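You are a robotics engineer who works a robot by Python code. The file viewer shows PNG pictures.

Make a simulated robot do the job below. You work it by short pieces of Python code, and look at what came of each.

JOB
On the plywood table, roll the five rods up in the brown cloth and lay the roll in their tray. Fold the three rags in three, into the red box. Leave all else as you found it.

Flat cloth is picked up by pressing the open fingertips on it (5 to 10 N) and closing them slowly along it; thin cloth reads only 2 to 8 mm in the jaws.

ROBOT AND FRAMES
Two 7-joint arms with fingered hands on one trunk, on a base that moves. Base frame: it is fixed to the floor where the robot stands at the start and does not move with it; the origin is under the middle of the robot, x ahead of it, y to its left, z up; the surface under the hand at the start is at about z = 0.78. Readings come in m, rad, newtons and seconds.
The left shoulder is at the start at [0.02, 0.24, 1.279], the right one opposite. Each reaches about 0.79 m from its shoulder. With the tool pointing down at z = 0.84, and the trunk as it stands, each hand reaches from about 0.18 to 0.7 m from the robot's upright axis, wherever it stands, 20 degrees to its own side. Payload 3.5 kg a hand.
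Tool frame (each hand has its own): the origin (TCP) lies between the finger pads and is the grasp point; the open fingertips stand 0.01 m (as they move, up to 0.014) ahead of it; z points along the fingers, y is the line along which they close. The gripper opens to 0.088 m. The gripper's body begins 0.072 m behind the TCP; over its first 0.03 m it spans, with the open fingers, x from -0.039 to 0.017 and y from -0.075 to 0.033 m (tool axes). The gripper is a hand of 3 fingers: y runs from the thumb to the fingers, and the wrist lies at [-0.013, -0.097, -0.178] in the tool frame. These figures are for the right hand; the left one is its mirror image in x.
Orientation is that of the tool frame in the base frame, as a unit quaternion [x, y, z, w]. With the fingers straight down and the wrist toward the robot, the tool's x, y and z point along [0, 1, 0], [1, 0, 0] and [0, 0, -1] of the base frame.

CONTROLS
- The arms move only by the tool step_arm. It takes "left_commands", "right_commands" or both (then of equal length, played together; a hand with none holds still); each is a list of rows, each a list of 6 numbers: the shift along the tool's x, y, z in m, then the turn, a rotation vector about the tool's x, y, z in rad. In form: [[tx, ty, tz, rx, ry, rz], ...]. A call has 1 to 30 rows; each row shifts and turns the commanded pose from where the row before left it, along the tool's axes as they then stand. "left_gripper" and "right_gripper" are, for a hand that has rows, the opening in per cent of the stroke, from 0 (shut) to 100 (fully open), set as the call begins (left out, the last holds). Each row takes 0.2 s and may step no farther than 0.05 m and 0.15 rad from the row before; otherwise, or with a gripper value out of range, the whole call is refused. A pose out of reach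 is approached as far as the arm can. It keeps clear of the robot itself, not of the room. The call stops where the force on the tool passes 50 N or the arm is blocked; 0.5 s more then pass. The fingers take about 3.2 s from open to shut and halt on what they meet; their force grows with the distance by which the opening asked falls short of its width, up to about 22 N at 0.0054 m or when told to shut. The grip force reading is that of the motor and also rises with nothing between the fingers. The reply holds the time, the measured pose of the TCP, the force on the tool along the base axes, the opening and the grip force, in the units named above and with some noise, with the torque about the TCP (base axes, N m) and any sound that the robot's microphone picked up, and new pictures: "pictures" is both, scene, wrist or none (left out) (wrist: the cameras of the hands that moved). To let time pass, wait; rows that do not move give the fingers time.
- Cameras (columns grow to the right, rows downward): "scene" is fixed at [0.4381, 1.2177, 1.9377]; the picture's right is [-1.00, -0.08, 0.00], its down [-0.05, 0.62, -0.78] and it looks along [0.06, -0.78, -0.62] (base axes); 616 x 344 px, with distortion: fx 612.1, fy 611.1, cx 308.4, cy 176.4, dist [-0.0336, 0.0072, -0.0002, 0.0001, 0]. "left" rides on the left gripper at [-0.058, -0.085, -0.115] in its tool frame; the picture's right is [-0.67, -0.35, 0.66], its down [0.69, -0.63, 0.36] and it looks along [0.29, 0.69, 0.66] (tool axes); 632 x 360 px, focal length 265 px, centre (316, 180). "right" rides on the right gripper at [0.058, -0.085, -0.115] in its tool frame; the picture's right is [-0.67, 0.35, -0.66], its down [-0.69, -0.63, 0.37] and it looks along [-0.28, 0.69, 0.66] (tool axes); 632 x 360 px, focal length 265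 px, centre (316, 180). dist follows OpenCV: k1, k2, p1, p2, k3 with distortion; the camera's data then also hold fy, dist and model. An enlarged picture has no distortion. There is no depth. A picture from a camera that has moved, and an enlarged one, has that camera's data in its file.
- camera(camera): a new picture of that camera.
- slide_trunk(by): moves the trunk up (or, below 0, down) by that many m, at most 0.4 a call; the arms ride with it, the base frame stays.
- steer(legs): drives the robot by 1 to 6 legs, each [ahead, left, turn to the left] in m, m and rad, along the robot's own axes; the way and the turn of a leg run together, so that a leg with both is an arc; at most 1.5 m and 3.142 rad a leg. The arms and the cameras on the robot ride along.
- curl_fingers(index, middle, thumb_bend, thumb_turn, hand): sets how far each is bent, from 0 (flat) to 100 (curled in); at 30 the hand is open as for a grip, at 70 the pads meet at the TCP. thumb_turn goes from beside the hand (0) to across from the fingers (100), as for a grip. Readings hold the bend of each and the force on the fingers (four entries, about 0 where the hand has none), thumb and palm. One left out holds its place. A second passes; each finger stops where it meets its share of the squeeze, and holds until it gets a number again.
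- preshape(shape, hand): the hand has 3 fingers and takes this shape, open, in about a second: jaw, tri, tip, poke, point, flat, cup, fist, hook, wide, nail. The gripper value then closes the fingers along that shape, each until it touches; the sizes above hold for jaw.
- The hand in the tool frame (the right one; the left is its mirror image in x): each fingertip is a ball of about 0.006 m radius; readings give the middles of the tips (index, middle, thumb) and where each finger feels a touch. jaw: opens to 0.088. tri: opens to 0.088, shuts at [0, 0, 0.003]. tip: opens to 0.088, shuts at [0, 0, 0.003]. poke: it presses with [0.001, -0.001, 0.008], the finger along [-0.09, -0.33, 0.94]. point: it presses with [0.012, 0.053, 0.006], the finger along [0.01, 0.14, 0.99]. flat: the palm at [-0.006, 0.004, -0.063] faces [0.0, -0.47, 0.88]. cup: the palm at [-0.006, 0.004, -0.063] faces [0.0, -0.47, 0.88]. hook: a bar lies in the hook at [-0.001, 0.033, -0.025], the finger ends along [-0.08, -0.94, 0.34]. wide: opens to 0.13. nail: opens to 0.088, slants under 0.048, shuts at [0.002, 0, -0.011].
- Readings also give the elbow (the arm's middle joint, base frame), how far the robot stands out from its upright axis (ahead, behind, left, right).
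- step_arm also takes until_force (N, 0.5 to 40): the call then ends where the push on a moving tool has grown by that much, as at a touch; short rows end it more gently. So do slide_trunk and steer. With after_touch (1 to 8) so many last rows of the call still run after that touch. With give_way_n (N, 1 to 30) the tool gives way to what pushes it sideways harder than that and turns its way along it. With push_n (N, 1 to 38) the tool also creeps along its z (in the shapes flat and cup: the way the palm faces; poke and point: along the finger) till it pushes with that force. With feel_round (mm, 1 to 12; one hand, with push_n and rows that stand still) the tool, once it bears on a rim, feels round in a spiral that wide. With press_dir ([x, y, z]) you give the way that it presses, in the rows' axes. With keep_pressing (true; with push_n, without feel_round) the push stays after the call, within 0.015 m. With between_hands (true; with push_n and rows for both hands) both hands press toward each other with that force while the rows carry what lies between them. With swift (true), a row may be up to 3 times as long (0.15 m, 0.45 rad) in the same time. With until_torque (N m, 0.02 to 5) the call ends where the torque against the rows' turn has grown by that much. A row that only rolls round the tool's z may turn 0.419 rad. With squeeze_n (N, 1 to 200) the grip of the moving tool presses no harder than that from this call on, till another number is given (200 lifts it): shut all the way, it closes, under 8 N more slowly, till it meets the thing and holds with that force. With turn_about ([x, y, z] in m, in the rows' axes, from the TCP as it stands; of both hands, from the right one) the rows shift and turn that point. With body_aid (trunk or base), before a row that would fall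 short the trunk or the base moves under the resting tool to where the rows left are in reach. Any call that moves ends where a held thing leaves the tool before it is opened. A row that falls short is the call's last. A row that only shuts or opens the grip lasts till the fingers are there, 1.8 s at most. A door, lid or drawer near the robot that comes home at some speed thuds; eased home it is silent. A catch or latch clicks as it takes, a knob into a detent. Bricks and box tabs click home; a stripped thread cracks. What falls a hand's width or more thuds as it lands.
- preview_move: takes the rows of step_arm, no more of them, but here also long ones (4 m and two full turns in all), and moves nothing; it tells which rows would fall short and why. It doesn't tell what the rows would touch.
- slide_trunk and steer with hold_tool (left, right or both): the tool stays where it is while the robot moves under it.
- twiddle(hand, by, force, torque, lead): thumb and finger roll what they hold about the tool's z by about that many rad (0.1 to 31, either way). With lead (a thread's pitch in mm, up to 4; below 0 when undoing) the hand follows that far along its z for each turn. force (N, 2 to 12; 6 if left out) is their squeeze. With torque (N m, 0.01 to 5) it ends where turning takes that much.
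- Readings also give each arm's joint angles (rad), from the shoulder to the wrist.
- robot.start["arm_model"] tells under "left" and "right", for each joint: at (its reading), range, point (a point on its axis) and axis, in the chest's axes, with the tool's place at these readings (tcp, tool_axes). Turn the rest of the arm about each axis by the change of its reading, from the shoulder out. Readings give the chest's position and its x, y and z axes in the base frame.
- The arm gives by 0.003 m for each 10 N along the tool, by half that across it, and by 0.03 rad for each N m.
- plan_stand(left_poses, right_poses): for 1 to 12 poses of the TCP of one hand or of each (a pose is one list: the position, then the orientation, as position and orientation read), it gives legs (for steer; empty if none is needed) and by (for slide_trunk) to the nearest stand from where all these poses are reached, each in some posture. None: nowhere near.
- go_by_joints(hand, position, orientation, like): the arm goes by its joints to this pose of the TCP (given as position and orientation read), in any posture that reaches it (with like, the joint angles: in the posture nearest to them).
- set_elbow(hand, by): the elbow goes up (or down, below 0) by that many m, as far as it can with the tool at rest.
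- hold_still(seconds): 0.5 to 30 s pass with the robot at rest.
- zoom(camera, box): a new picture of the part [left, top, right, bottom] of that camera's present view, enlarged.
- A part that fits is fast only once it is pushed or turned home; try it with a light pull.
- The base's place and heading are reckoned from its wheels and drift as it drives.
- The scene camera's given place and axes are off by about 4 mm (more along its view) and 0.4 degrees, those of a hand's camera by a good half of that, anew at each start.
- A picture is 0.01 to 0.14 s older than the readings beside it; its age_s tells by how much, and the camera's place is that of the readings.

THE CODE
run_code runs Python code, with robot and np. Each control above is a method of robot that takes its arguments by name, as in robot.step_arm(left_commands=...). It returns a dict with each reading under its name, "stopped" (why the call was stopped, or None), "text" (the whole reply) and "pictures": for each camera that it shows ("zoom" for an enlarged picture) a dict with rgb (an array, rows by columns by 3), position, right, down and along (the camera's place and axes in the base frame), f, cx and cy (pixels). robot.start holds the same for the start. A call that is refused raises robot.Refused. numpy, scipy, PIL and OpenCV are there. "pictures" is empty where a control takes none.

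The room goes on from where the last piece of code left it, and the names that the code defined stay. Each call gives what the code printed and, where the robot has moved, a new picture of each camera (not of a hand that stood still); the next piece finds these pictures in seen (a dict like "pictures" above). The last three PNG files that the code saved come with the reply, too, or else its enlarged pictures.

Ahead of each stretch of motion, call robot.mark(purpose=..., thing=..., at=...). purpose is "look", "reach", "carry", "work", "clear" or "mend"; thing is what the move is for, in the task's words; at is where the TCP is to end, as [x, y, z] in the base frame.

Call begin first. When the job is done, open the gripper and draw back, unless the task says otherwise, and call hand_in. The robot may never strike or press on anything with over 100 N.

Request:
begin()

```text
The code runs in /workdir/runs/start0.
time_s: 0.0
left_position: [0.3789, 0.1423, 0.9773]
left_orientation: [0.708, 0.707, -0.001, -0.001]
left_contact_force: [0.0, 0.0, 0.0]
left_moment: [0.0, 0.0, 0.0]
left_finger_gap: 0.0877
left_gripper_force: 0.2
left_shape: jaw
left_bend: [30.0, 30.0, 30.0, 97.0]
left_finger forces: [0.0, 0.0, 0.1, 0.1, 0.0, 0.0]
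left_fingertips: [[-0.0047, 0.049, 0.0019], [0.0091, 0.0508, 0.0031], [0.0003, -0.0494, 0.0012]]
left_joint angles: [0.063, -0.12, -0.241, 2.269, 0.457, -2.077, 0.822]
left_elbow: [0.057, 0.196, 0.982]
right_position: [0.4512, -0.1909, 0.9494]
right_orientation: [0.706, 0.708, 0.0, 0.0]
right_contact_force: [0.0, 0.0, 0.0]
right_moment: [0.0, 0.0, 0.0]
right_finger_gap: 0.0876
right_gripper_force: 0.1
right_shape: jaw
right_bend: [30.0, 30.0, 30.0, 97.0]
right_finger forces: [0.0, 0.0, 0.0, 0.0, 0.0, 0.0]
right_fingertips: [[0.0047, 0.0489, 0.0021], [-0.0089, 0.0499, 0.003], [-0.0002, -0.0502, 0.0014]]
right_joint angles: [0.222, 0.072, -0.103, 2.005, 0.581, -1.873, 0.775]
right_elbow: [0.107, -0.255, 0.989]
trunk travel left (down, up): [-0.354, 0.101]
robot x, y, heading: [-0.002, 0.0021, 0.002]
stands out: [0.52, 0.23, 0.3, 0.31]
chest position: [-0.0199, -0.0003, 1.2792]
chest axes: [[0.9996, 0.0, -0.0296], [0.0, 1.0, 0.0003], [0.0296, -0.0003, 0.9996]]
at 0 s; pictures: scene, right, left
```

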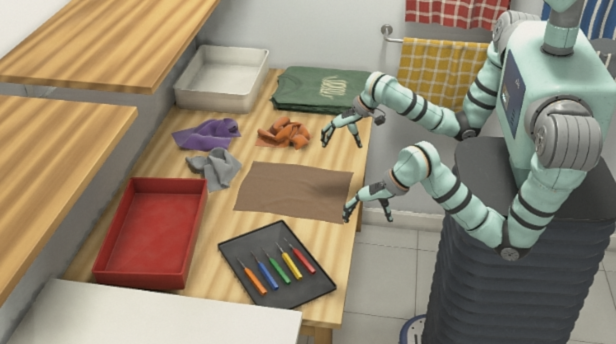

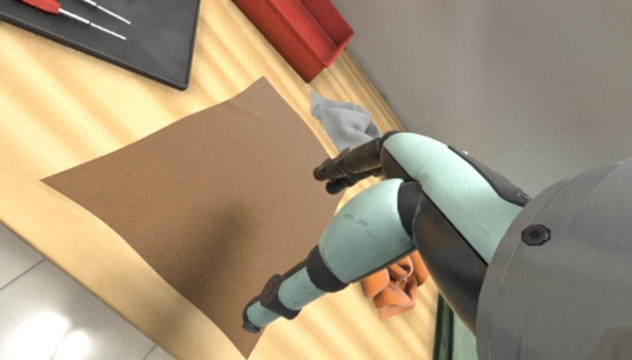

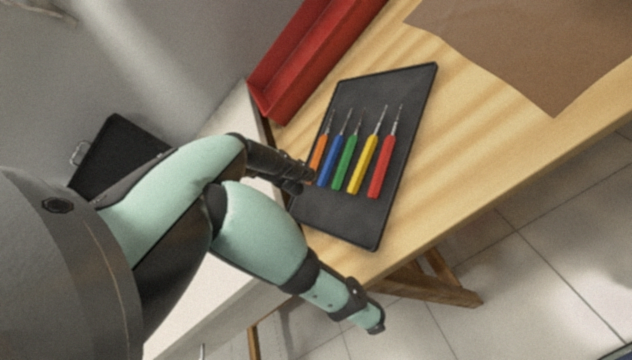

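```python
import numpy as np, cv2
from PIL import Image
print(robot.start.keys())
for k,v in robot.start['pictures'].items():
    print(k,{a:(b if a!='rgb' else b.shape) for a,b in v.items()})
print(robot.start['arm_model'])
z1=robot.zoom(camera='scene',box=[150,90,370,220])
z2=robot.zoom(camera='scene',box=[80,160,370,330])
print(z1['text'])
for k,v in z1['pictures'].items():
    print(k,{a:(b if a!='rgb' else b.shape) for a,b in v.items()})
```

```text
dict_keys(['stopped', 'text', 'time_s', 'left_position', 'left_orientation', 'left_contact_force', 'left_moment', 'left_finger_gap', 'left_gripper_force', 'left_shape', 'left_bend', 'left_finger forces', 'left_fingertips', 'left_joint angles', 'left_elbow', 'right_position', 'right_orientation', 'right_contact_force', 'right_moment', 'right_finger_gap', 'right_gripper_force', 'right_shape', 'right_bend', 'right_finger forces', 'right_fingertips', 'right_joint angles', 'right_elbow', 'trunk travel left (down, up)', 'robot x, y, heading', 'stands out', 'chest position', 'chest axes', 'pictures', 'arm_model'])
scene {'position': array([0.4381, 1.2177, 1.9377]), 'right': array([-0.9969, -0.0782,  0.    ]), 'down': array([-0.0485,  0.6181, -0.7846]), 'along': array([ 0.0614, -0.7822, -0.62  ]), 'f': 612.1, 'cx': 308.4, 'cy': 176.4, 'fy': 611.1, 'dist': array([-0.0336,  0.0072, -0.0002,  0.0001,  0.    ]), 'model': 'radial', 'age_s': 0.122, 'rgb': (344, 616, 3)}
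right {'position': array([ 0.3667, -0.1337,  1.0642]), 'right': array([ 0.3496, -0.6692,  0.6556]), 'down': array([-0.627 , -0.6871, -0.367 ]), 'along': array([ 0.6962, -0.2828, -0.6598]), 'f': 264.7, 'cx': 316.0, 'cy': 180.0, 'age_s': 0.112, 'rgb': (360, 632, 3)}
left {'position': array([0.2941, 0.0842, 1.0917]), 'right': array([-0.3497, -0.6688, -0.6561]), 'down': array([-0.6292,  0.6865, -0.3645]), 'along': array([ 0.6941,  0.2854, -0.6609]), 'f': 264.7, 'cx': 316.0, 'cy': 180.0, 'age_s': 0.102, 'rgb': (360, 632, 3)}
{'left': {'at': [0.06336, -0.1213, -0.24155, 2.26893, 0.4564, -2.07781, 0.82153], 'range': [[-1.15192, 2.96706], [-0.40143, 2.56563], [-2.56563, 2.56563], [0.03491, 2.51327], [-2.86234, 2.86234], [-2.86234, 2.86234], [-3.00197, 3.00197]], 'point': [[0.0384, 0.1733, 0.0011], [0.0397, 0.2407, 0.0011], [0.045, 0.2297, -0.0884], [0.0853, 0.1967, -0.2947], [0.1684, 0.1785, -0.2505], [0.3044, 0.1556, -0.1134], [0.3387, 0.1556, -0.1564]], 'axis': [[0.0004, -0.9554, -0.2953], [0.9979, -0.0187, 0.0617], [-0.059, 0.1218, 0.9908], [-0.264, -0.9591, 0.1022], [-0.6996, 0.1175, -0.7049], [-0.8086, -0.5884, -0.0052], [-0.6242, 0.0008, 0.7813]], 'slides': [False, False, False, False, False, False, False], 'tcp': [0.4063, 0.1428, -0.2885], 'tool_axes': [[0.0018, 1.0, 0.0004], [0.9996, -0.0018, 0.0283], [0.0283, 0.0003, -0.9996]]}, 'right': {'at': [0.22183, 0.07138, -0.10263, 2.00573, 0.5805, -1.87204, 0.7744], 'range': [[-1.15192, 2.96706], [-0.40143, 2.56563], [-2.56563, 2.56563], [0.03491, 2.51327], [-2.86234, 2.86234], [-2.86234, 2.86234], [-3.00197, 3.00197]], 'point': [[0.0384, -0.1727, 0.0012], [0.0428, -0.2399, 0.0017], [0.0623, -0.2458, -0.0863], [0.1355, -0.2546, -0.2859], [0.2247, -0.2379, -0.2546], [0.3772, -0.2032, -0.1391], [0.4116, -0.2031, -0.182]], 'axis':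 [[-0.0004, -0.9553, 0.2958], [-0.9752, -0.0651, -0.2113], [0.2155, -0.0646, -0.9744], [0.1495, -0.9839, 0.0983], [0.7844, 0.1785, 0.594], [0.7865, -0.6175, -0.011], [0.6258, 0.0009, -0.78]], 'slides': [False, False, False, False, False, False, False], 'tcp': [0.4794, -0.1904, -0.3139], 'tool_axes': [[-0.0018, 1.0, -0.0003], [0.9995, 0.0018, 0.0304], [0.0304, -0.0003, -0.9995]]}}
2.65 times; it has an f, cx and cy of its own
zoom {'position': array([0.4381, 1.2177, 1.9377]), 'right': array([-0.9969, -0.0782,  0.    ]), 'down': array([-0.0485,  0.6181, -0.7846]), 'along': array([ 0.0614, -0.7822, -0.62  ]), 'f': 1624.0, 'cx': 436.9, 'cy': 230.3, 'age_s': 0.122, 'rgb': (346, 616, 3)}
at 0 s; pictures: 002_zoom.png, 003_zoom.png
```

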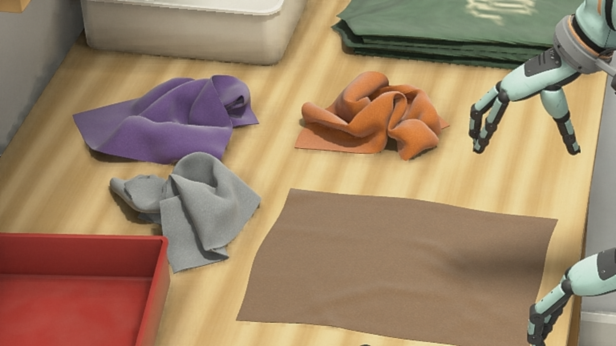

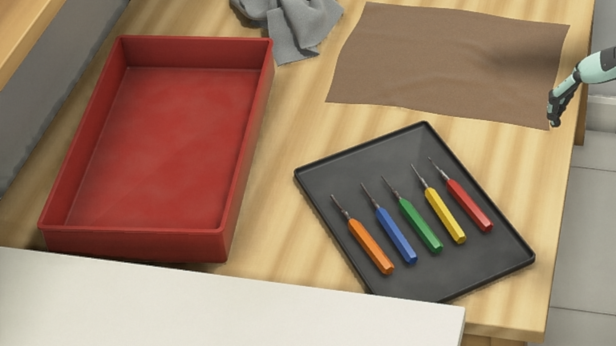

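```python
from scipy.spatial.transform import Rotation as R
def proj(c,P):
    P=np.asarray(P,float); d=P-c['position']
    x=d@c['right']/(d@c['along']); y=d@c['down']/(d@c['along'])
    if 'dist' in c:
        k1,k2,p1,p2,k3=c['dist']; r2=x*x+y*y; s=1+k1*r2+k2*r2*r2+k3*r2**3
        x,y=x*s+2*p1*x*y+p2*(r2+2*x*x), y*s+p1*(r2+2*y*y)+2*p2*x*y
    return np.stack([c['cx']+c['f']*x, c['cy']+c.get('fy',c['f'])*y],-1)
def ray(c,u,v):
    x=(u-c['cx'])/c['f']; y=(v-c['cy'])/c.get('fy',c['f'])
    if 'dist' in c:
        p=cv2.undistortPoints(np.array([[[x,y]]],float),np.eye(3),np.array(c['dist']))[0,0]; x,y=p
    d=c['along']+x*c['right']+y*c['down']; return d/np.linalg.norm(d)
def bp(c,u,v,z=0.78):
    d=ray(c,u,v); t=(z-c['position'][2])/d[2]; return c['position']+t*d
def tri(obs):
    A=np.zeros((3,3));b=np.zeros(3)
    for c,u,v in obs:
        d=ray(c,u,v);M=np.eye(3)-np.outer(d,d);A+=M;b+=M@c['position']
    p=np.linalg.solve(A,b)
    return p,[np.linalg.norm(np.cross(p-c['position'],ray(c,u,v))).round(4) for c,u,v in obs]
def topview(c,x0,x1,y0,y1,z=0.78,res=0.001,grid=0.05,name=None):
    # picture: up=+x, left=+y
    xs=np.arange(x1,x0,-res); ys=np.arange(y1,y0,-res)
    X,Y=np.meshgrid(xs,ys,indexing='ij'); P=np.stack([X,Y,np.full_like(X,z)],-1)
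    uv=proj(c,P).astype(np.float32)
    bad=((P-c['position'])@c['along'])<0.01
    uv[bad]=-10
    im=cv2.remap(c['rgb'],uv[...,0],uv[...,1],cv2.INTER_CUBIC).copy()
    if grid:
        ov=im.copy()
        for x in np.arange(np.ceil(x0/grid)*grid,x1,grid):
            r=int(round((x1-x)/res)); cv2.line(ov,(0,r),(im.shape[1],r),(0,255,255),1)
        for y in np.arange(np.ceil(y0/grid)*grid,y1,grid):
            q=int(round((y1-y)/res)); cv2.line(ov,(q,0),(q,im.shape[0]),(0,255,255),1)
        im=cv2.addWeighted(im,0.7,ov,0.3,0)
        for x in np.arange(np.ceil(x0/grid)*grid,x1,grid):
            r=int(round((x1-x)/res)); cv2.putText(im,'%.2f'%x,(2,r-2),0,0.38,(0,0,255),1)
        for y in np.arange(np.ceil(y0/grid)*grid,y1,grid):
            q=int(round((y1-y)/res)); cv2.putText(im,'%.2f'%y,(q+2,10),0,0.38,(0,0,255),1)
    if name: Image.fromarray(im).save(name)
    return im
def zoomc(cam,box):
    return robot.zoom(camera=cam,box=[int(b) for b in box])['pictures']['zoom']
def mosaic(x0,x1,y0,y1,z=0.78,res=0.001,grid=0.05,name=None,cam='scene',base=None,w=110):
    c=base or robot.camera(camera=cam)['pictures'][cam]
    H,W=c['rgb'].shape[:2]
    xs=np.arange(x1,x0,-res); ys=np.arange(y1,y0,-res)
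    X,Y=np.meshgrid(xs,ys,indexing='ij'); P=np.stack([X,Y,np.full_like(X,z)],-1)
    uv=proj(c,P)
    im=topview(c,x0,x1,y0,y1,z,res,0)
    h=w*H/W
    u0,v0=np.maximum(uv.reshape(-1,2).min(0),0);u1,v1=np.minimum(uv.reshape(-1,2).max(0),[W,H])
    for u in np.arange(u0,u1,w*0.9):
        for v in np.arange(v0,v1,h*0.9):
            uu=min(u,W-w-1);vv=min(v,H-h-1)
            m=(uv[...,0]>=uu)&(uv[...,0]<uu+w)&(uv[...,1]>=vv)&(uv[...,1]<vv+h)
            if not m.any(): continue
            zc=zoomc(cam,[uu,vv,uu+w,vv+h])
            q=proj(zc,P).astype(np.float32); hh,ww=zc['rgb'].shape[:2]
            ok=(q[...,0]>2)&(q[...,0]<ww-3)&(q[...,1]>2)&(q[...,1]<hh-3)
            t=cv2.remap(zc['rgb'],q[...,0],q[...,1],cv2.INTER_LINEAR); im[ok]=t[ok]
    if grid:
        ov=im.copy()
        for x in np.arange(np.ceil(x0/grid)*grid,x1,grid):
            r=int(round((x1-x)/res)); cv2.line(ov,(0,r),(im.shape[1],r),(0,255,255),1)
        for y in np.arange(np.ceil(y0/grid)*grid,y1,grid):
            q=int(round((y1-y)/res)); cv2.line(ov,(q,0),(q,im.shape[0]),(0,255,255),1)
        im=cv2.addWeighted(im,0.7,ov,0.3,0)
        for x in np.arange(np.ceil(x0/grid)*grid,x1,grid):
            r=int(round((x1-x)/res)); cv2.putText(im,'%.2f'%x,(2,r-2),0,0.38,(0,0,255),1)
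        for y in np.arange(np.ceil(y0/grid)*grid,y1,grid):
            q=int(round((y1-y)/res)); cv2.putText(im,'%.2f'%y,(q+2,10),0,0.38,(0,0,255),1)
    if name: Image.fromarray(im).save(name)
    return im
S0=robot.start['pictures']
mosaic(0.25,1.05,-0.8,0.45,name='top.png',res=0.001);
topview(S0['right'],0.25,0.95,-0.6,0.3,name='topR.png');
topview(S0['left'],0.25,0.95,-0.4,0.5,name='topL.png');
```

```text
at 0 s; pictures: top.png, topR.png, topL.png
```

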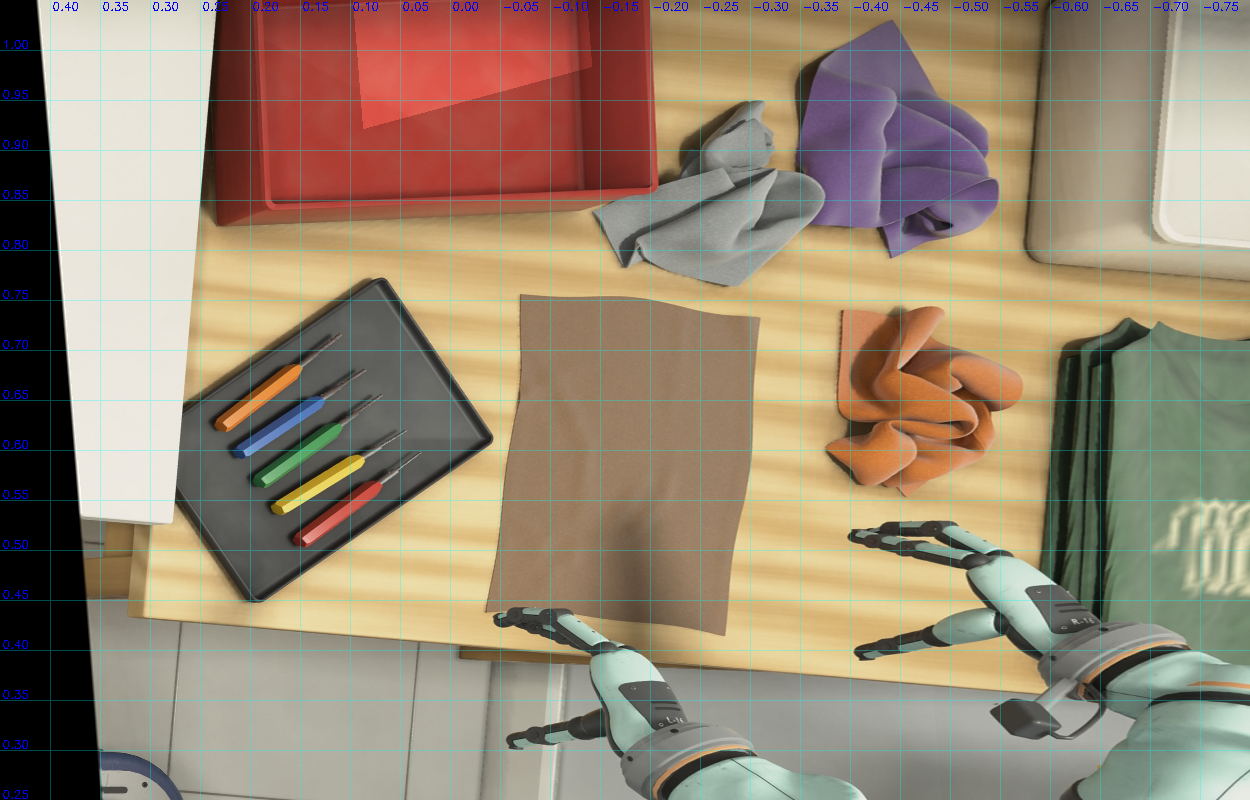

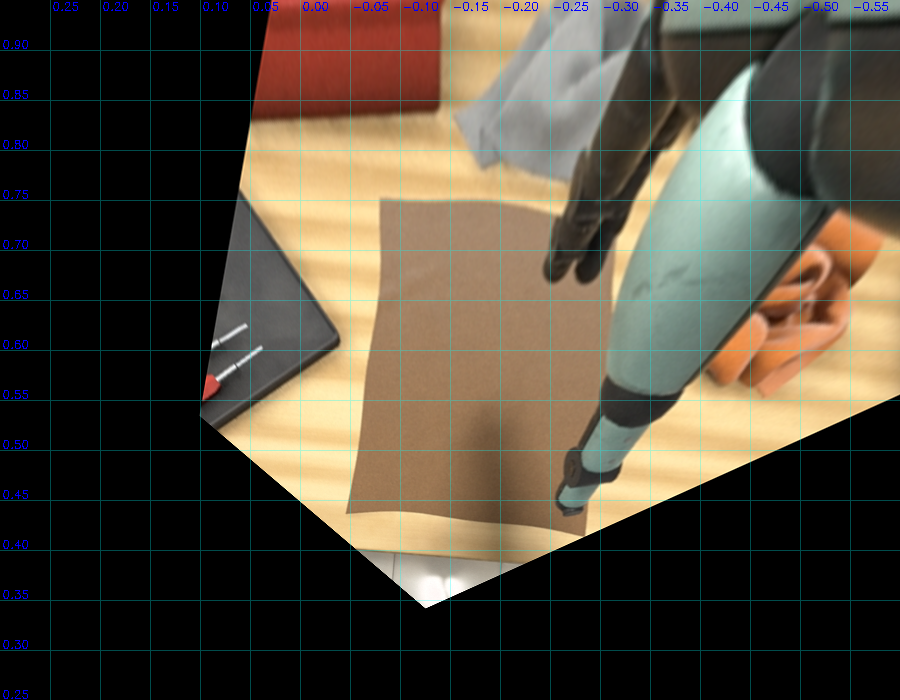

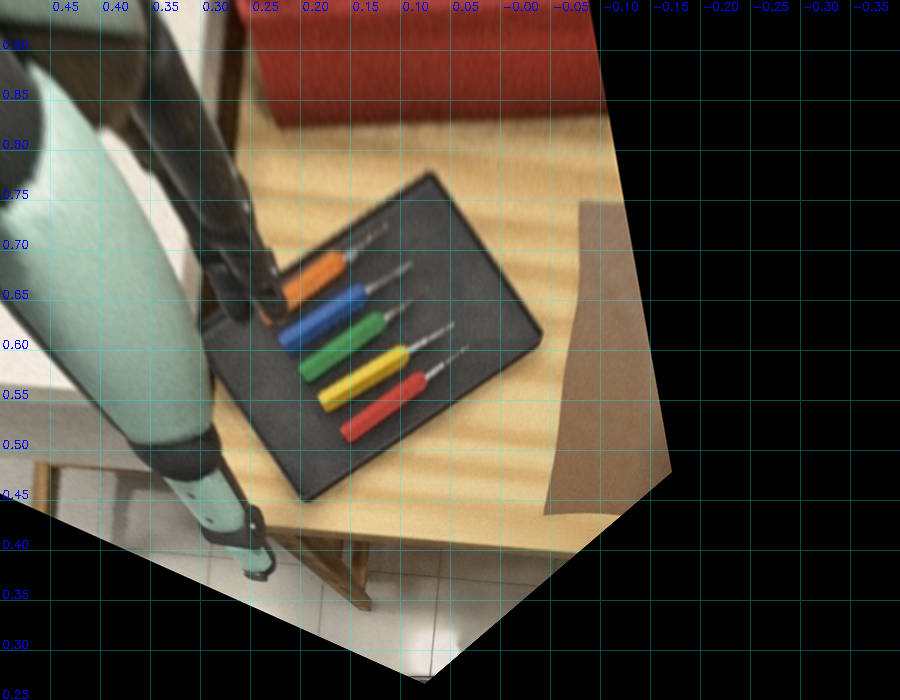

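```python
def save(c,name,scale=1):
    im=Image.fromarray(c['rgb'])
    if scale!=1: im=im.resize((int(im.width*scale),int(im.height*scale)),Image.LANCZOS)
    im.save(name)
def tile(cs,name,cols=2,scale=1):
    ims=[c['rgb'] if isinstance(c,dict) else c for c in cs]
    h=max(i.shape[0] for i in ims);w=max(i.shape[1] for i in ims)
    rows=(len(ims)+cols-1)//cols
    T=np.zeros((rows*h,cols*w,3),np.uint8)
    for k,i in enumerate(ims): T[(k//cols)*h:(k//cols)*h+i.shape[0],(k%cols)*w:(k%cols)*w+i.shape[1]]=i
    im=Image.fromarray(T)
    if scale!=1: im=im.resize((int(im.width*scale),int(im.height*scale)),Image.LANCZOS)
    im.save(name)
zo=zoomc('scene',[235,103,335,159]); zp=zoomc('scene',[160,105,260,161]); zg=zoomc('scene',[165,140,265,196]); zr=zoomc('right',[340,230,480,330])
tile([zo,zp,zg,zr],'rags.png')
save(S0['scene'],'sc.png',2.2)
save(S0['left'],'l.png',2.0)
```

```text
at 0 s; pictures: rags.png, sc.png, l.png
```

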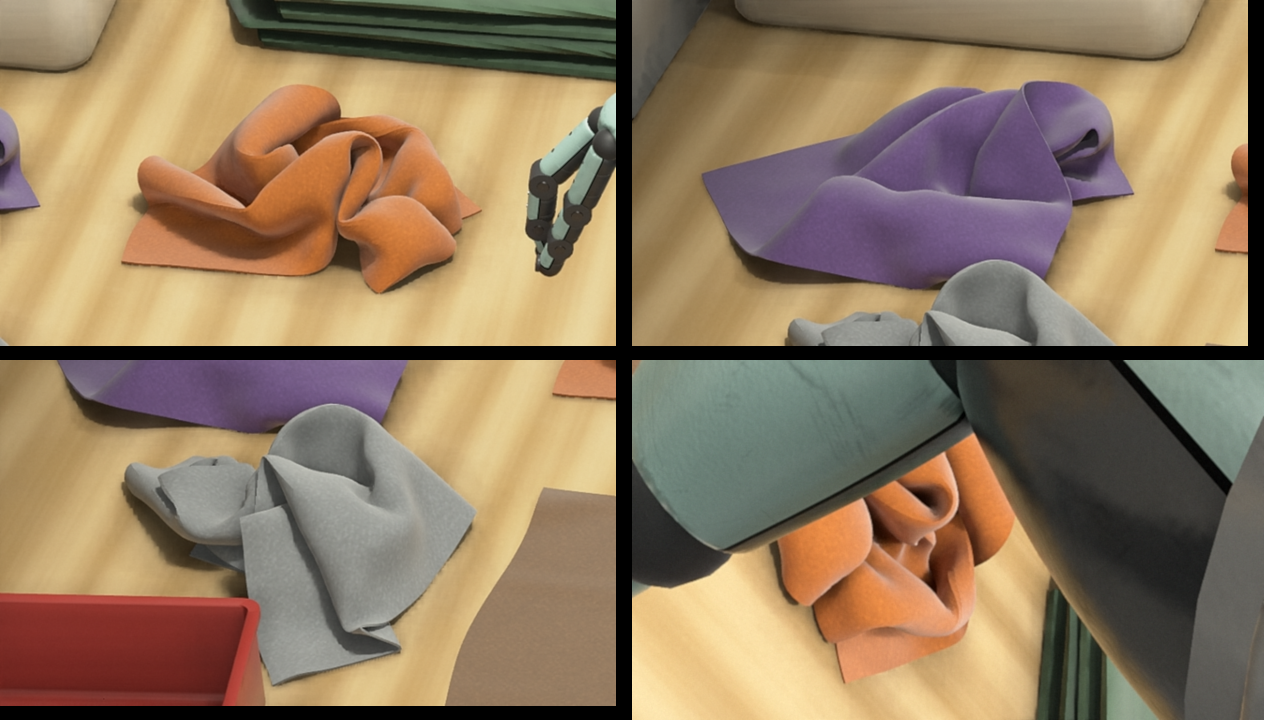

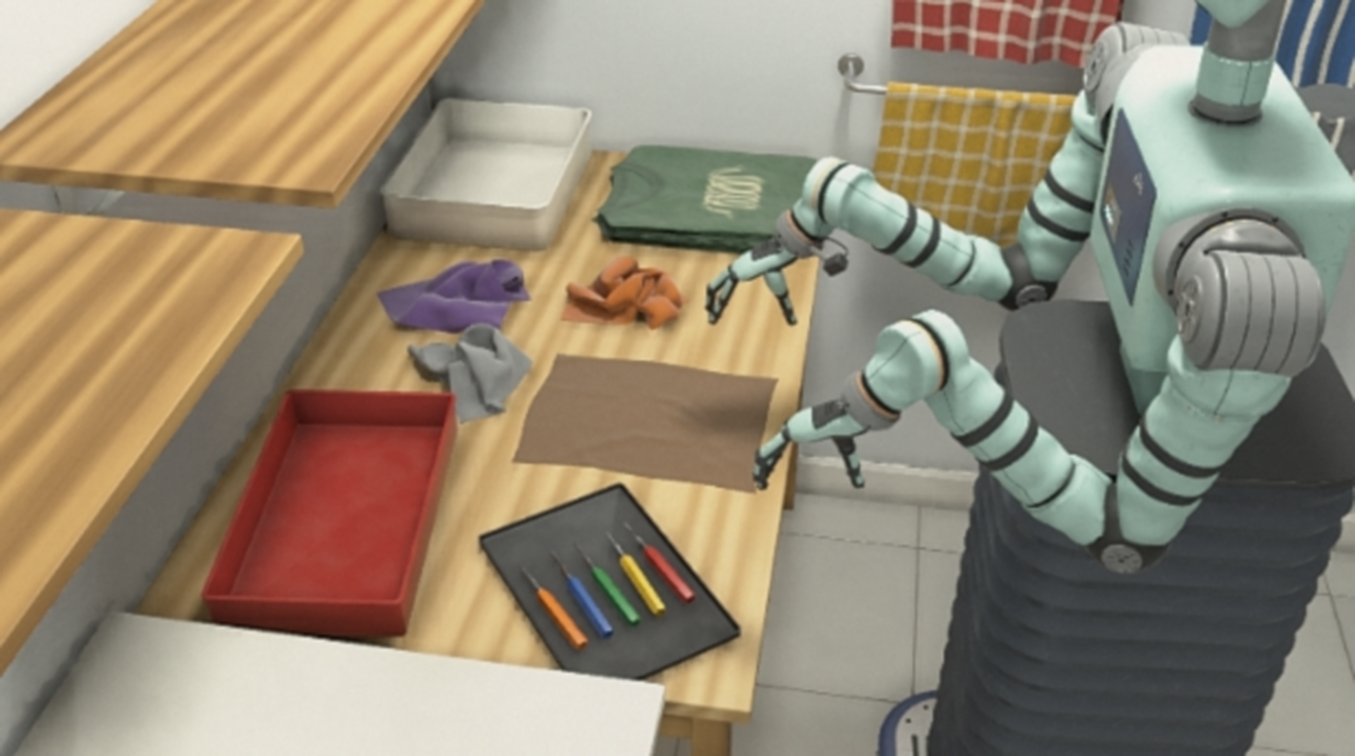

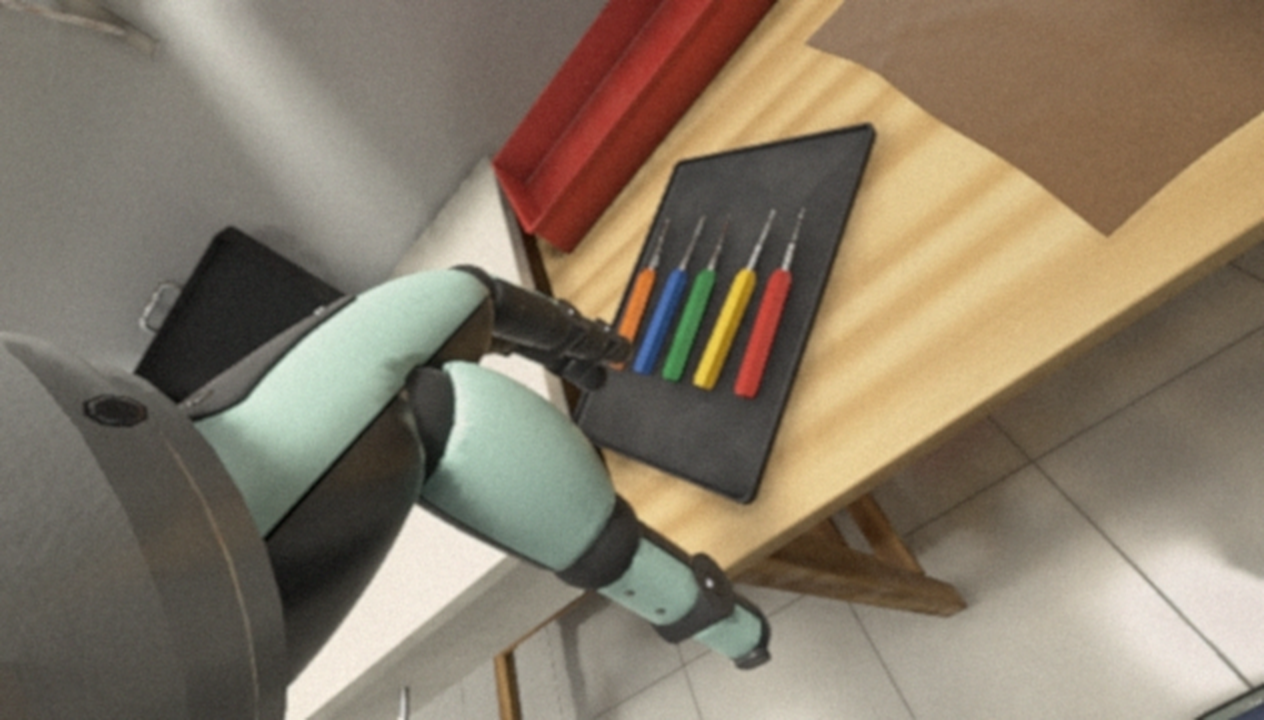

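```python
sc,cl,cr=S0['scene'],S0['left'],S0['right']
print('cloth near-left',tri([(cl,554.5,117.5),(cr,41,180)]))
print('cloth far-left',tri([(cl,403,21.5),(cr,263,75),(sc,233.5,209.5)]))
print('tray corner',tri([(cl,436,63),(cr,184,89),(sc,283,220.5)]))
print('tray corner near',tri([(cl,375,250),(sc,336,288)]))
print('tray corner far',tri([(cl,339,81),(sc,218.5,245.5)]))
print('box rim near-left',tri([(cl,265,116),(sc,185.5,274)]))
print('box rim far-left',tri([(cl,247,82),(sc,93.5,272)]))
print('box rim right near',tri([(cr,355,33),(sc,206,179)]))
print('box foot right near',bp(cr,308,81),'left near',bp(cl,285,125),bp(sc,183,289), 'far-left',bp(sc,97,282))
print('table back',bp(sc,175,106),bp(sc,120,190),bp(sc,62,278))
print('table front',bp(sc,341,324),bp(sc,372,120),bp(sc,269,69))
print('white far corner',tri([(cl,243,79),(sc,53,279)]))
for z in (0.85,0.9,0.95): print(z,bp(sc,301,312,z),bp(sc,53,279,z))
for z in (1.1,1.2,1.3,1.4,1.5): print(z,'upper shelf back',bp(sc,0,60,z),bp(sc,60,0,z),'front',bp(sc,152,90,z),bp(sc,218,0,z),'low',bp(sc,137,108,z))
```

```text
cloth near-left (array([ 0.43753695, -0.04537444,  0.77626199]), [np.float64(0.0007), np.float64(0.0007)])
cloth far-left (array([ 0.75504063, -0.07997061,  0.77577241]), [np.float64(0.0024), np.float64(0.002), np.float64(0.001)])
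tray corner (array([ 0.60875429, -0.03936396,  0.78153944]), [np.float64(0.0017), np.float64(0.0001), np.float64(0.0018)])
tray corner near (array([0.45002382, 0.19493054, 0.77732481]), [np.float64(0.0005), np.float64(0.0005)])
tray corner far (array([0.77048711, 0.07023313, 0.78068536]), [np.float64(0.0029), np.float64(0.0029)])
box rim near-left (array([0.81585915, 0.22758163, 0.83471422]), [np.float64(0.0023), np.float64(0.0023)])
box rim far-left (array([1.04353497, 0.23626436, 0.82949497]), [np.float64(0.0011), np.float64(0.0011)])
box rim right near (array([ 0.83818711, -0.11811947,  0.88558765]), [np.float64(0.0276), np.float64(0.0276)])
box foot right near [ 0.84886379 -0.13663119  0.78      ] left near [0.82499492 0.21976599 0.78      ] [0.82737882 0.2310562  0.78      ] far-left [1.04892079 0.22625048 0.78      ]
table back [ 1.06065506 -0.61136029  0.78      ] [ 1.10663929 -0.13376986  0.78      ] [1.14254803 0.22061376 0.78      ]
table front [0.43303875 0.30751739 0.78      ] [ 0.35825632 -0.57400439  0.78      ] [ 0.76040248 -0.91031112  0.78      ]
white far corner (array([1.14309595, 0.25465952, 0.81192585]), [np.float64(0.0012), np.float64(0.0012)])
0.85 [0.52394407 0.33613957 0.85      ] [1.12021246 0.28580561 0.85      ]
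0.9 [0.51999794 0.37666363 0.9       ] [1.08885673 0.32864345 0.9       ]
0.95 [0.51605182 0.41718769 0.95      ] [1.05750101 0.37148129 0.95      ]
1.1 upper shelf back [ 1.46963689 -0.3199515   1.1       ] [ 1.4717001  -0.77110502  1.1       ] front [ 0.97112403 -0.18149512  1.1       ] [ 0.91412357 -0.8076918   1.1       ] low [ 0.98433506 -0.08881186  1.1       ]
1.2 upper shelf back [ 1.34649772 -0.13639515  1.2       ] [ 1.34831463 -0.53369246  1.2       ] front [ 0.90749457 -0.01446693  1.2       ] [ 0.8572985  -0.56591172  1.2       ] low [0.91912853 0.06715231 1.2       ]
1.3 upper shelf back [1.22335854 0.04716119 1.3       ] [ 1.22492915 -0.2962799   1.3       ] front [0.8438651  0.15256126 1.3       ] [ 0.80047344 -0.32413163  1.3       ] low [0.85392201 0.22311648 1.3       ]
1.4 upper shelf back [1.10021936 0.23071754 1.4       ] [ 1.10154368 -0.05886734  1.4       ] front [0.78023564 0.31958944 1.4       ] [ 0.74364837 -0.08235154  1.4       ] low [0.78871548 0.37908065 1.4       ]
1.5 upper shelf back [0.97708018 0.41427388 1.5       ] [0.97815821 0.17854522 1.5       ] front [0.71660617 0.48661763 1.5       ] [0.68682331 0.15942855 1.5       ] low [0.72350896 0.53504482 1.5       ]
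at 0 s; pictures: none, as the robot has not moved
```

```python
def Rt(yaw=0,pitch=0,roll=0):
    # yaw: heading of tool y (deg); pitch>0: fingers point forward (along the heading); roll>0: fingers point to the left
    B=R.from_matrix(np.array([[0,1,0],[1,0,0],[0,0,-1.]]).T)
    return R.from_euler('z',yaw,degrees=True)*R.from_euler('y',-pitch,degrees=True)*R.from_euler('x',roll,degrees=True)*B
def pose(p,r): return list(map(float,p))+list(map(float,r.as_quat()))
for nm,kw in [('rod',dict(left_poses=[pose([0.66,0.19,0.785],Rt(36)),pose([0.5,-0.14,0.785],Rt(-5))])),
   ('roll',dict(right_poses=[pose([0.74,-0.17,0.79],Rt(-5)),pose([0.45,-0.17,0.785],Rt(-5))])),
   ('box',dict(left_poses=[pose([0.89,0.15,0.80],Rt(0))],right_poses=[pose([0.89,-0.08,0.80],Rt(0))])),
   ('box tilt',dict(left_poses=[pose([0.89,0.15,0.80],Rt(0,25))],right_poses=[pose([0.89,-0.08,0.80],Rt(0,25))])),
   ('purple',dict(right_poses=[pose([1.0,-0.44,0.78],Rt(-15))])),
   ('purple near',dict(right_poses=[pose([0.81,-0.45,0.78],Rt(-15))]))]:
    r=robot.plan_stand(**kw); print(nm,r['text'])
print(bp(sc,415,318,0.03),bp(sc,400,340,0.03),bp(sc,430,343,0.03))
za=zoomc('scene',[330,240,515,344]); zb=zoomc('left',[500,280,632,360]); zc_=zoomc('right',[0,220,240,360]); zd=zoomc('scene',[215,215,345,315])
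tile([za,zb,zc_,zd],'a.png')
```

```text
rod legs: []
by: -0.3
roll legs: [[0.225, 0.0, 0.0]]
by: -0.1
box legs: [[0.225, 0.0, 0.0]]
by: -0.3
box tilt legs: [[0.15, 0.0, 0.0]]
by: -0.3
purple legs: [[0.225, -0.225, 0.0], [0.0, 0.0, 1.047]]
by: -0.2
purple near legs: [[0.15, 0.0, 0.0]]
by: -0.3
[ 0.14333167 -0.333065    0.03      ] [ 0.20552085 -0.22426095  0.03      ] [ 0.09376564 -0.21894576  0.03      ]
at 0 s; pictures: scene, a.png
```

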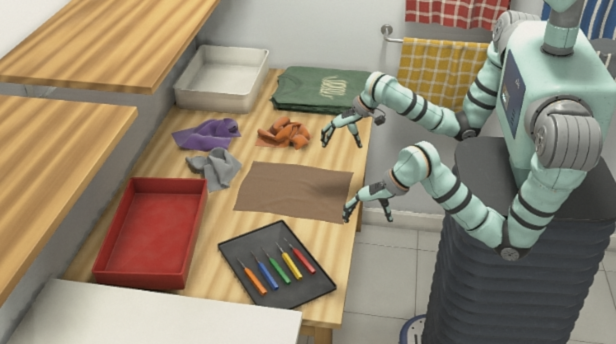

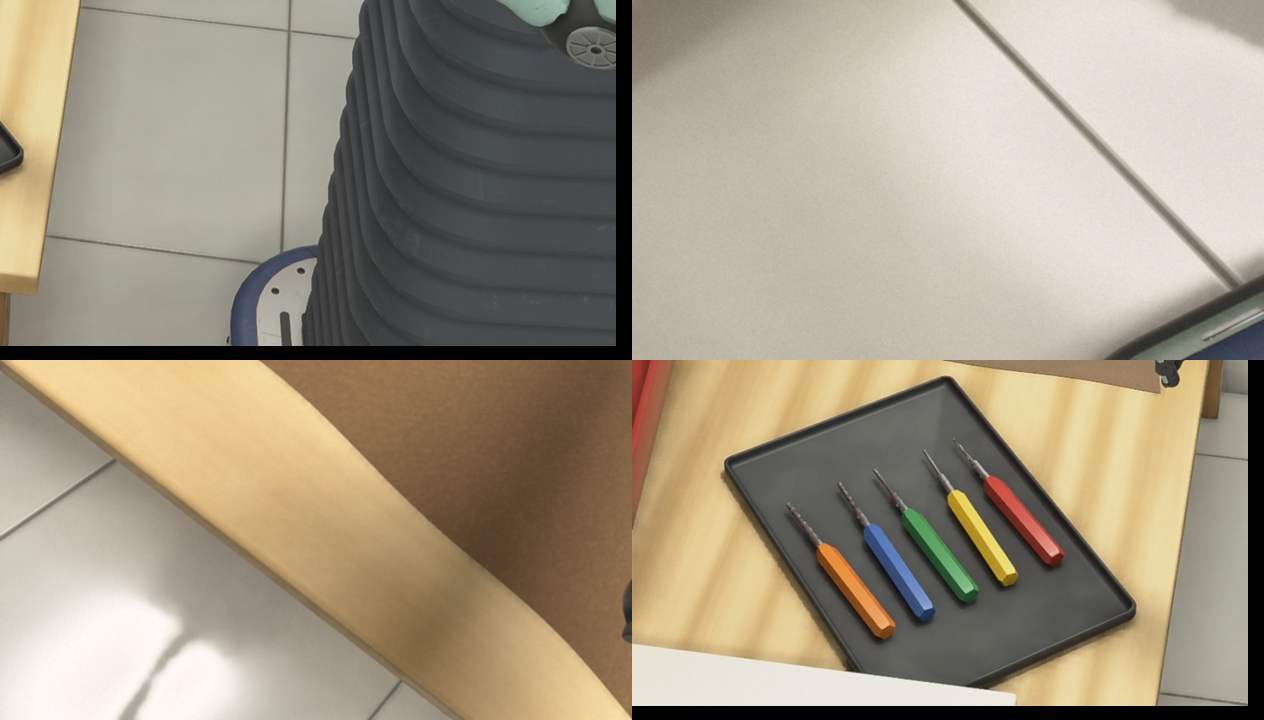

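```python
from scipy.optimize import least_squares
AM=robot.start['arm_model']
def fk_chest(h,q):
    m=AM[h]; Rm=np.eye(3); t=np.zeros(3); pts=[]
    for i in range(7):
        a=np.array(m['axis'][i]);p=np.array(m['point'][i])
        pts.append(Rm@p+t)
        Ri=R.from_rotvec(a/np.linalg.norm(a)*(q[i]-m['at'][i])).as_matrix()
        t=Rm@(p-Ri@p)+t; Rm=Rm@Ri
    return Rm@np.array(m['tcp'])+t, Rm@np.array(m['tool_axes']).T, np.array(pts)
def fk(h,q,cp,ca):
    p,Rm,pts=fk_chest(h,q); A=np.array(ca).T
    return A@p+cp, A@Rm, pts@A.T+cp
st=robot.start
print(fk('left',st['left_joint angles'],np.array(st['chest position']),st['chest axes'])[:2])
def ik(h,p,r,cp,ca,q0=None,w=0.003):
    m=AM[h]; q0=np.array(m['at'] if q0 is None else q0); lo,hi=np.array(m['range']).T
    def f(q):
        pp,Rm,_=fk(h,q,cp,ca)
        return np.r_[pp-p,0.2*R.from_matrix(Rm@r.as_matrix().T).as_rotvec(),w*(q-q0)]
    s=least_squares(f,np.clip(q0,lo+0.06,hi-0.06),bounds=(lo+0.05,hi-0.05))
    e=f(s.x); return s.x,np.linalg.norm(e[:3]),np.linalg.norm(e[3:6])/0.2,fk(h,s.x,cp,ca)[2]
np.set_printoptions(precision=4,suppress=True,linewidth=160)
for dz in (0,-0.1,-0.18):
    cp=np.array([0.12,-0.12,1.279+dz]);ca=st['chest axes'];print('dz',dz)
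    for h,p,r in [('left',[0.66,0.19,0.79],Rt(36)),('left',[0.53,0.11,0.79],Rt(36)),('left',[0.52,-0.15,0.79],Rt(-6)),('left',[0.44,-0.08,0.79],Rt(-6)),('right',[0.43,-0.25,0.79],Rt(-6)),
                  ('left',[0.6,-0.09,0.81],Rt(-6,-50)),('right',[0.6,-0.26,0.81],Rt(-6,-50)),('right',[0.72,-0.18,0.81],Rt(-6,-45)),('right',[0.55,-0.17,0.81],Rt(-6,30)),('left',[0.55,-0.17,0.81],Rt(-6,30))]:
        q,e,er,pts=ik(h,np.array(p),r,cp,ca); print(h,p,q.round(2),round(e,3),round(er,2),'elbow',pts[3].round(2))
for z in (0.8,0.9,1.0): print(z,bp(sc,455,150,z),bp(sc,456,195,z),bp(sc,470,137,z))
zl=zoomc('left',[290,85,430,215]); save(zl,'zl.png',2); 
zs=zoomc('scene',[228,235,328,305]); save(zs,'zs.png',2)
print(zl['rgb'].shape,zs['rgb'].shape,zs['f'])
```

```text
(array([0.37771504, 0.14297806, 0.97864703]), array([[ 1.12925652e-03,  1.00003894e+00, -1.21305110e-03],
       [ 1.00000095e+00, -1.12683198e-03,  4.97427573e-04],
       [ 5.45088470e-04, -1.21306868e-03, -1.00003791e+00]]))
dz 0
left [0.66, 0.19, 0.79] [ 0.36  0.2  -0.08  1.22  0.1  -1.26  1.23] 0.0 0.0 elbow [0.29 0.17 1.01]
left [0.53, 0.11, 0.79] [-0.04  0.04 -0.24  1.72 -0.06 -1.45  1.35] 0.0 0.0 elbow [0.16 0.13 0.98]
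left [0.52, -0.15, 0.79] [ 0.15 -0.1  -0.7   1.45 -0.05 -1.3   1.11] 0.0 0.0 elbow [0.22 0.07 0.99]
left [0.44, -0.08, 0.79] [-0.14  0.1  -0.75  1.82 -0.06 -1.31  1.05] 0.0 0.0 elbow [0.13 0.13 0.98]
right [0.43, -0.25, 0.79] [-0.29  0.17 -0.58  1.96 -0.06 -1.28  1.08] 0.0 0.0 elbow [ 0.08 -0.4   0.99]
left [0.6, -0.09, 0.81] [ 1.07 -0.16 -0.06  0.21  0.65 -1.6   0.76] 0.011 0.05 elbow [0.42 0.02 1.14]
right [0.6, -0.26, 0.81] [ 0.85  0.01  0.05  0.57  0.73 -1.9   0.88] 0.0 0.0 elbow [ 0.4  -0.33  1.09]
right [0.72, -0.18, 0.81] [ 1.12 -0.04 -0.1   0.19  0.64 -1.32  0.78] 0.049 0.22 elbow [ 0.44 -0.29  1.16]
right [0.55, -0.17, 0.81] [ 0.15  0.19 -0.95  1.52 -0.64 -1.24  1.84] 0.0 0.0 elbow [ 0.21 -0.39  0.98]
left [0.55, -0.17, 0.81] [ 0.28  0.05 -1.08  1.34 -0.63 -1.16  1.82] 0.0 0.0 elbow [0.25 0.11 0.99]
dz -0.1
left [0.66, 0.19, 0.79] [ 0.37  0.15  0.04  1.55  0.24 -1.64  1.16] 0.0 0.0 elbow [0.29 0.16 0.91]
left [0.53, 0.11, 0.79] [-0.02 -0.06 -0.16  2.03  0.07 -1.8   1.24] 0.0 0.0 elbow [0.17 0.1  0.88]
left [0.52, -0.15, 0.79] [ 0.15 -0.17 -0.66  1.76  0.1  -1.68  1.06] 0.0 0.0 elbow [0.21 0.05 0.89]
left [0.44, -0.08, 0.79] [-0.14  0.02 -0.73  2.13  0.11 -1.71  1.01] 0.0 0.0 elbow [0.13 0.11 0.88]
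right [0.43, -0.25, 0.79] [-0.28  0.11 -0.56  2.28  0.12 -1.69  1.04] 0.0 0.0 elbow [ 0.09 -0.38  0.89]
left [0.6, -0.09, 0.81] [ 0.98 -0.22  0.13  0.7   0.76 -2.28  1.07] 0.0 0.0 elbow [0.41 0.01 1.02]
right [0.6, -0.26, 0.81] [ 0.82 -0.17  0.39  1.04  0.74 -2.55  1.12] 0.0 0.0 elbow [ 0.39 -0.29  0.98]
right [0.72, -0.18, 0.81] [ 1.27 -0.02  0.04  0.2   0.68 -1.63  0.87] 0.028 0.14 elbow [ 0.46 -0.28  1.1 ]
right [0.55, -0.17, 0.81] [ 0.09  0.16 -0.84  1.88 -0.46 -1.38  1.5 ] 0.0 0.0 elbow [ 0.2  -0.39  0.88]
left [0.55, -0.17, 0.81] [ 0.22  0.04 -0.96  1.71 -0.44 -1.3   1.46] 0.0 0.0 elbow [0.23 0.11 0.89]
dz -0.18
left [0.66, 0.19, 0.79] [ 0.46  0.1   0.14  1.71  0.33 -1.93  1.14] 0.0 0.0 elbow [0.32 0.14 0.84]
left [0.53, 0.11, 0.79] [ 0.1  -0.19 -0.08  2.2   0.14 -2.1   1.17] 0.0 0.0 elbow [0.21 0.06 0.81]
left [0.52, -0.15, 0.79] [ 0.19 -0.29 -0.6   1.92  0.18 -1.97  1.04] 0.0 0.0 elbow [0.22 0.02 0.82]
left [0.44, -0.08, 0.79] [-0.1  -0.13 -0.7   2.31  0.22 -2.06  0.99] 0.0 0.0 elbow [0.14 0.06 0.8 ]
right [0.43, -0.25, 0.79] [-0.36 -0.32 -0.47  2.46  0.04 -1.85  0.63] 0.001 0.0 elbow [ 0.08 -0.25  0.83]
left [0.6, -0.09, 0.81] [ 1.05 -0.35  0.41  0.94  0.84 -2.78  1.32] 0.0 0.0 elbow [ 0.4  -0.02  0.96]
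right [0.6, -0.26, 0.81] [ 0.97  0.47 -0.66  1.22  2.03 -2.46  1.75] 0.0 0.0 elbow [ 0.43 -0.43  0.97]
right [0.72, -0.18, 0.81] [ 1.4   0.    0.12  0.2   0.75 -1.86  0.97] 0.018 0.09 elbow [ 0.47 -0.28  1.06]
right [0.55, -0.17, 0.81] [ 0.12  0.09 -0.78  2.09 -0.31 -1.57  1.32] 0.0 0.0 elbow [ 0.21 -0.37  0.8 ]
left [0.55, -0.17, 0.81] [ 0.24 -0.02 -0.89  1.92 -0.29 -1.5   1.28] 0.0 0.0 elbow [0.24 0.09 0.81]
0.8 [ 0.097  -0.3891  0.8   ] [ 0.1184 -0.1643  0.8   ] [ 0.0399 -0.4666  0.8   ]
0.9 [ 0.127  -0.2479  0.9   ] [ 0.1465 -0.0429  0.9   ] [ 0.0749 -0.3186  0.9   ]
1.0 [ 0.157  -0.1067  1.    ] [0.1746 0.0786 1.    ] [ 0.1099 -0.1705  1.    ]
(360, 632, 3) (346, 616, 3) 3014.8
at 0 s; pictures: zl.png, zs.png
```

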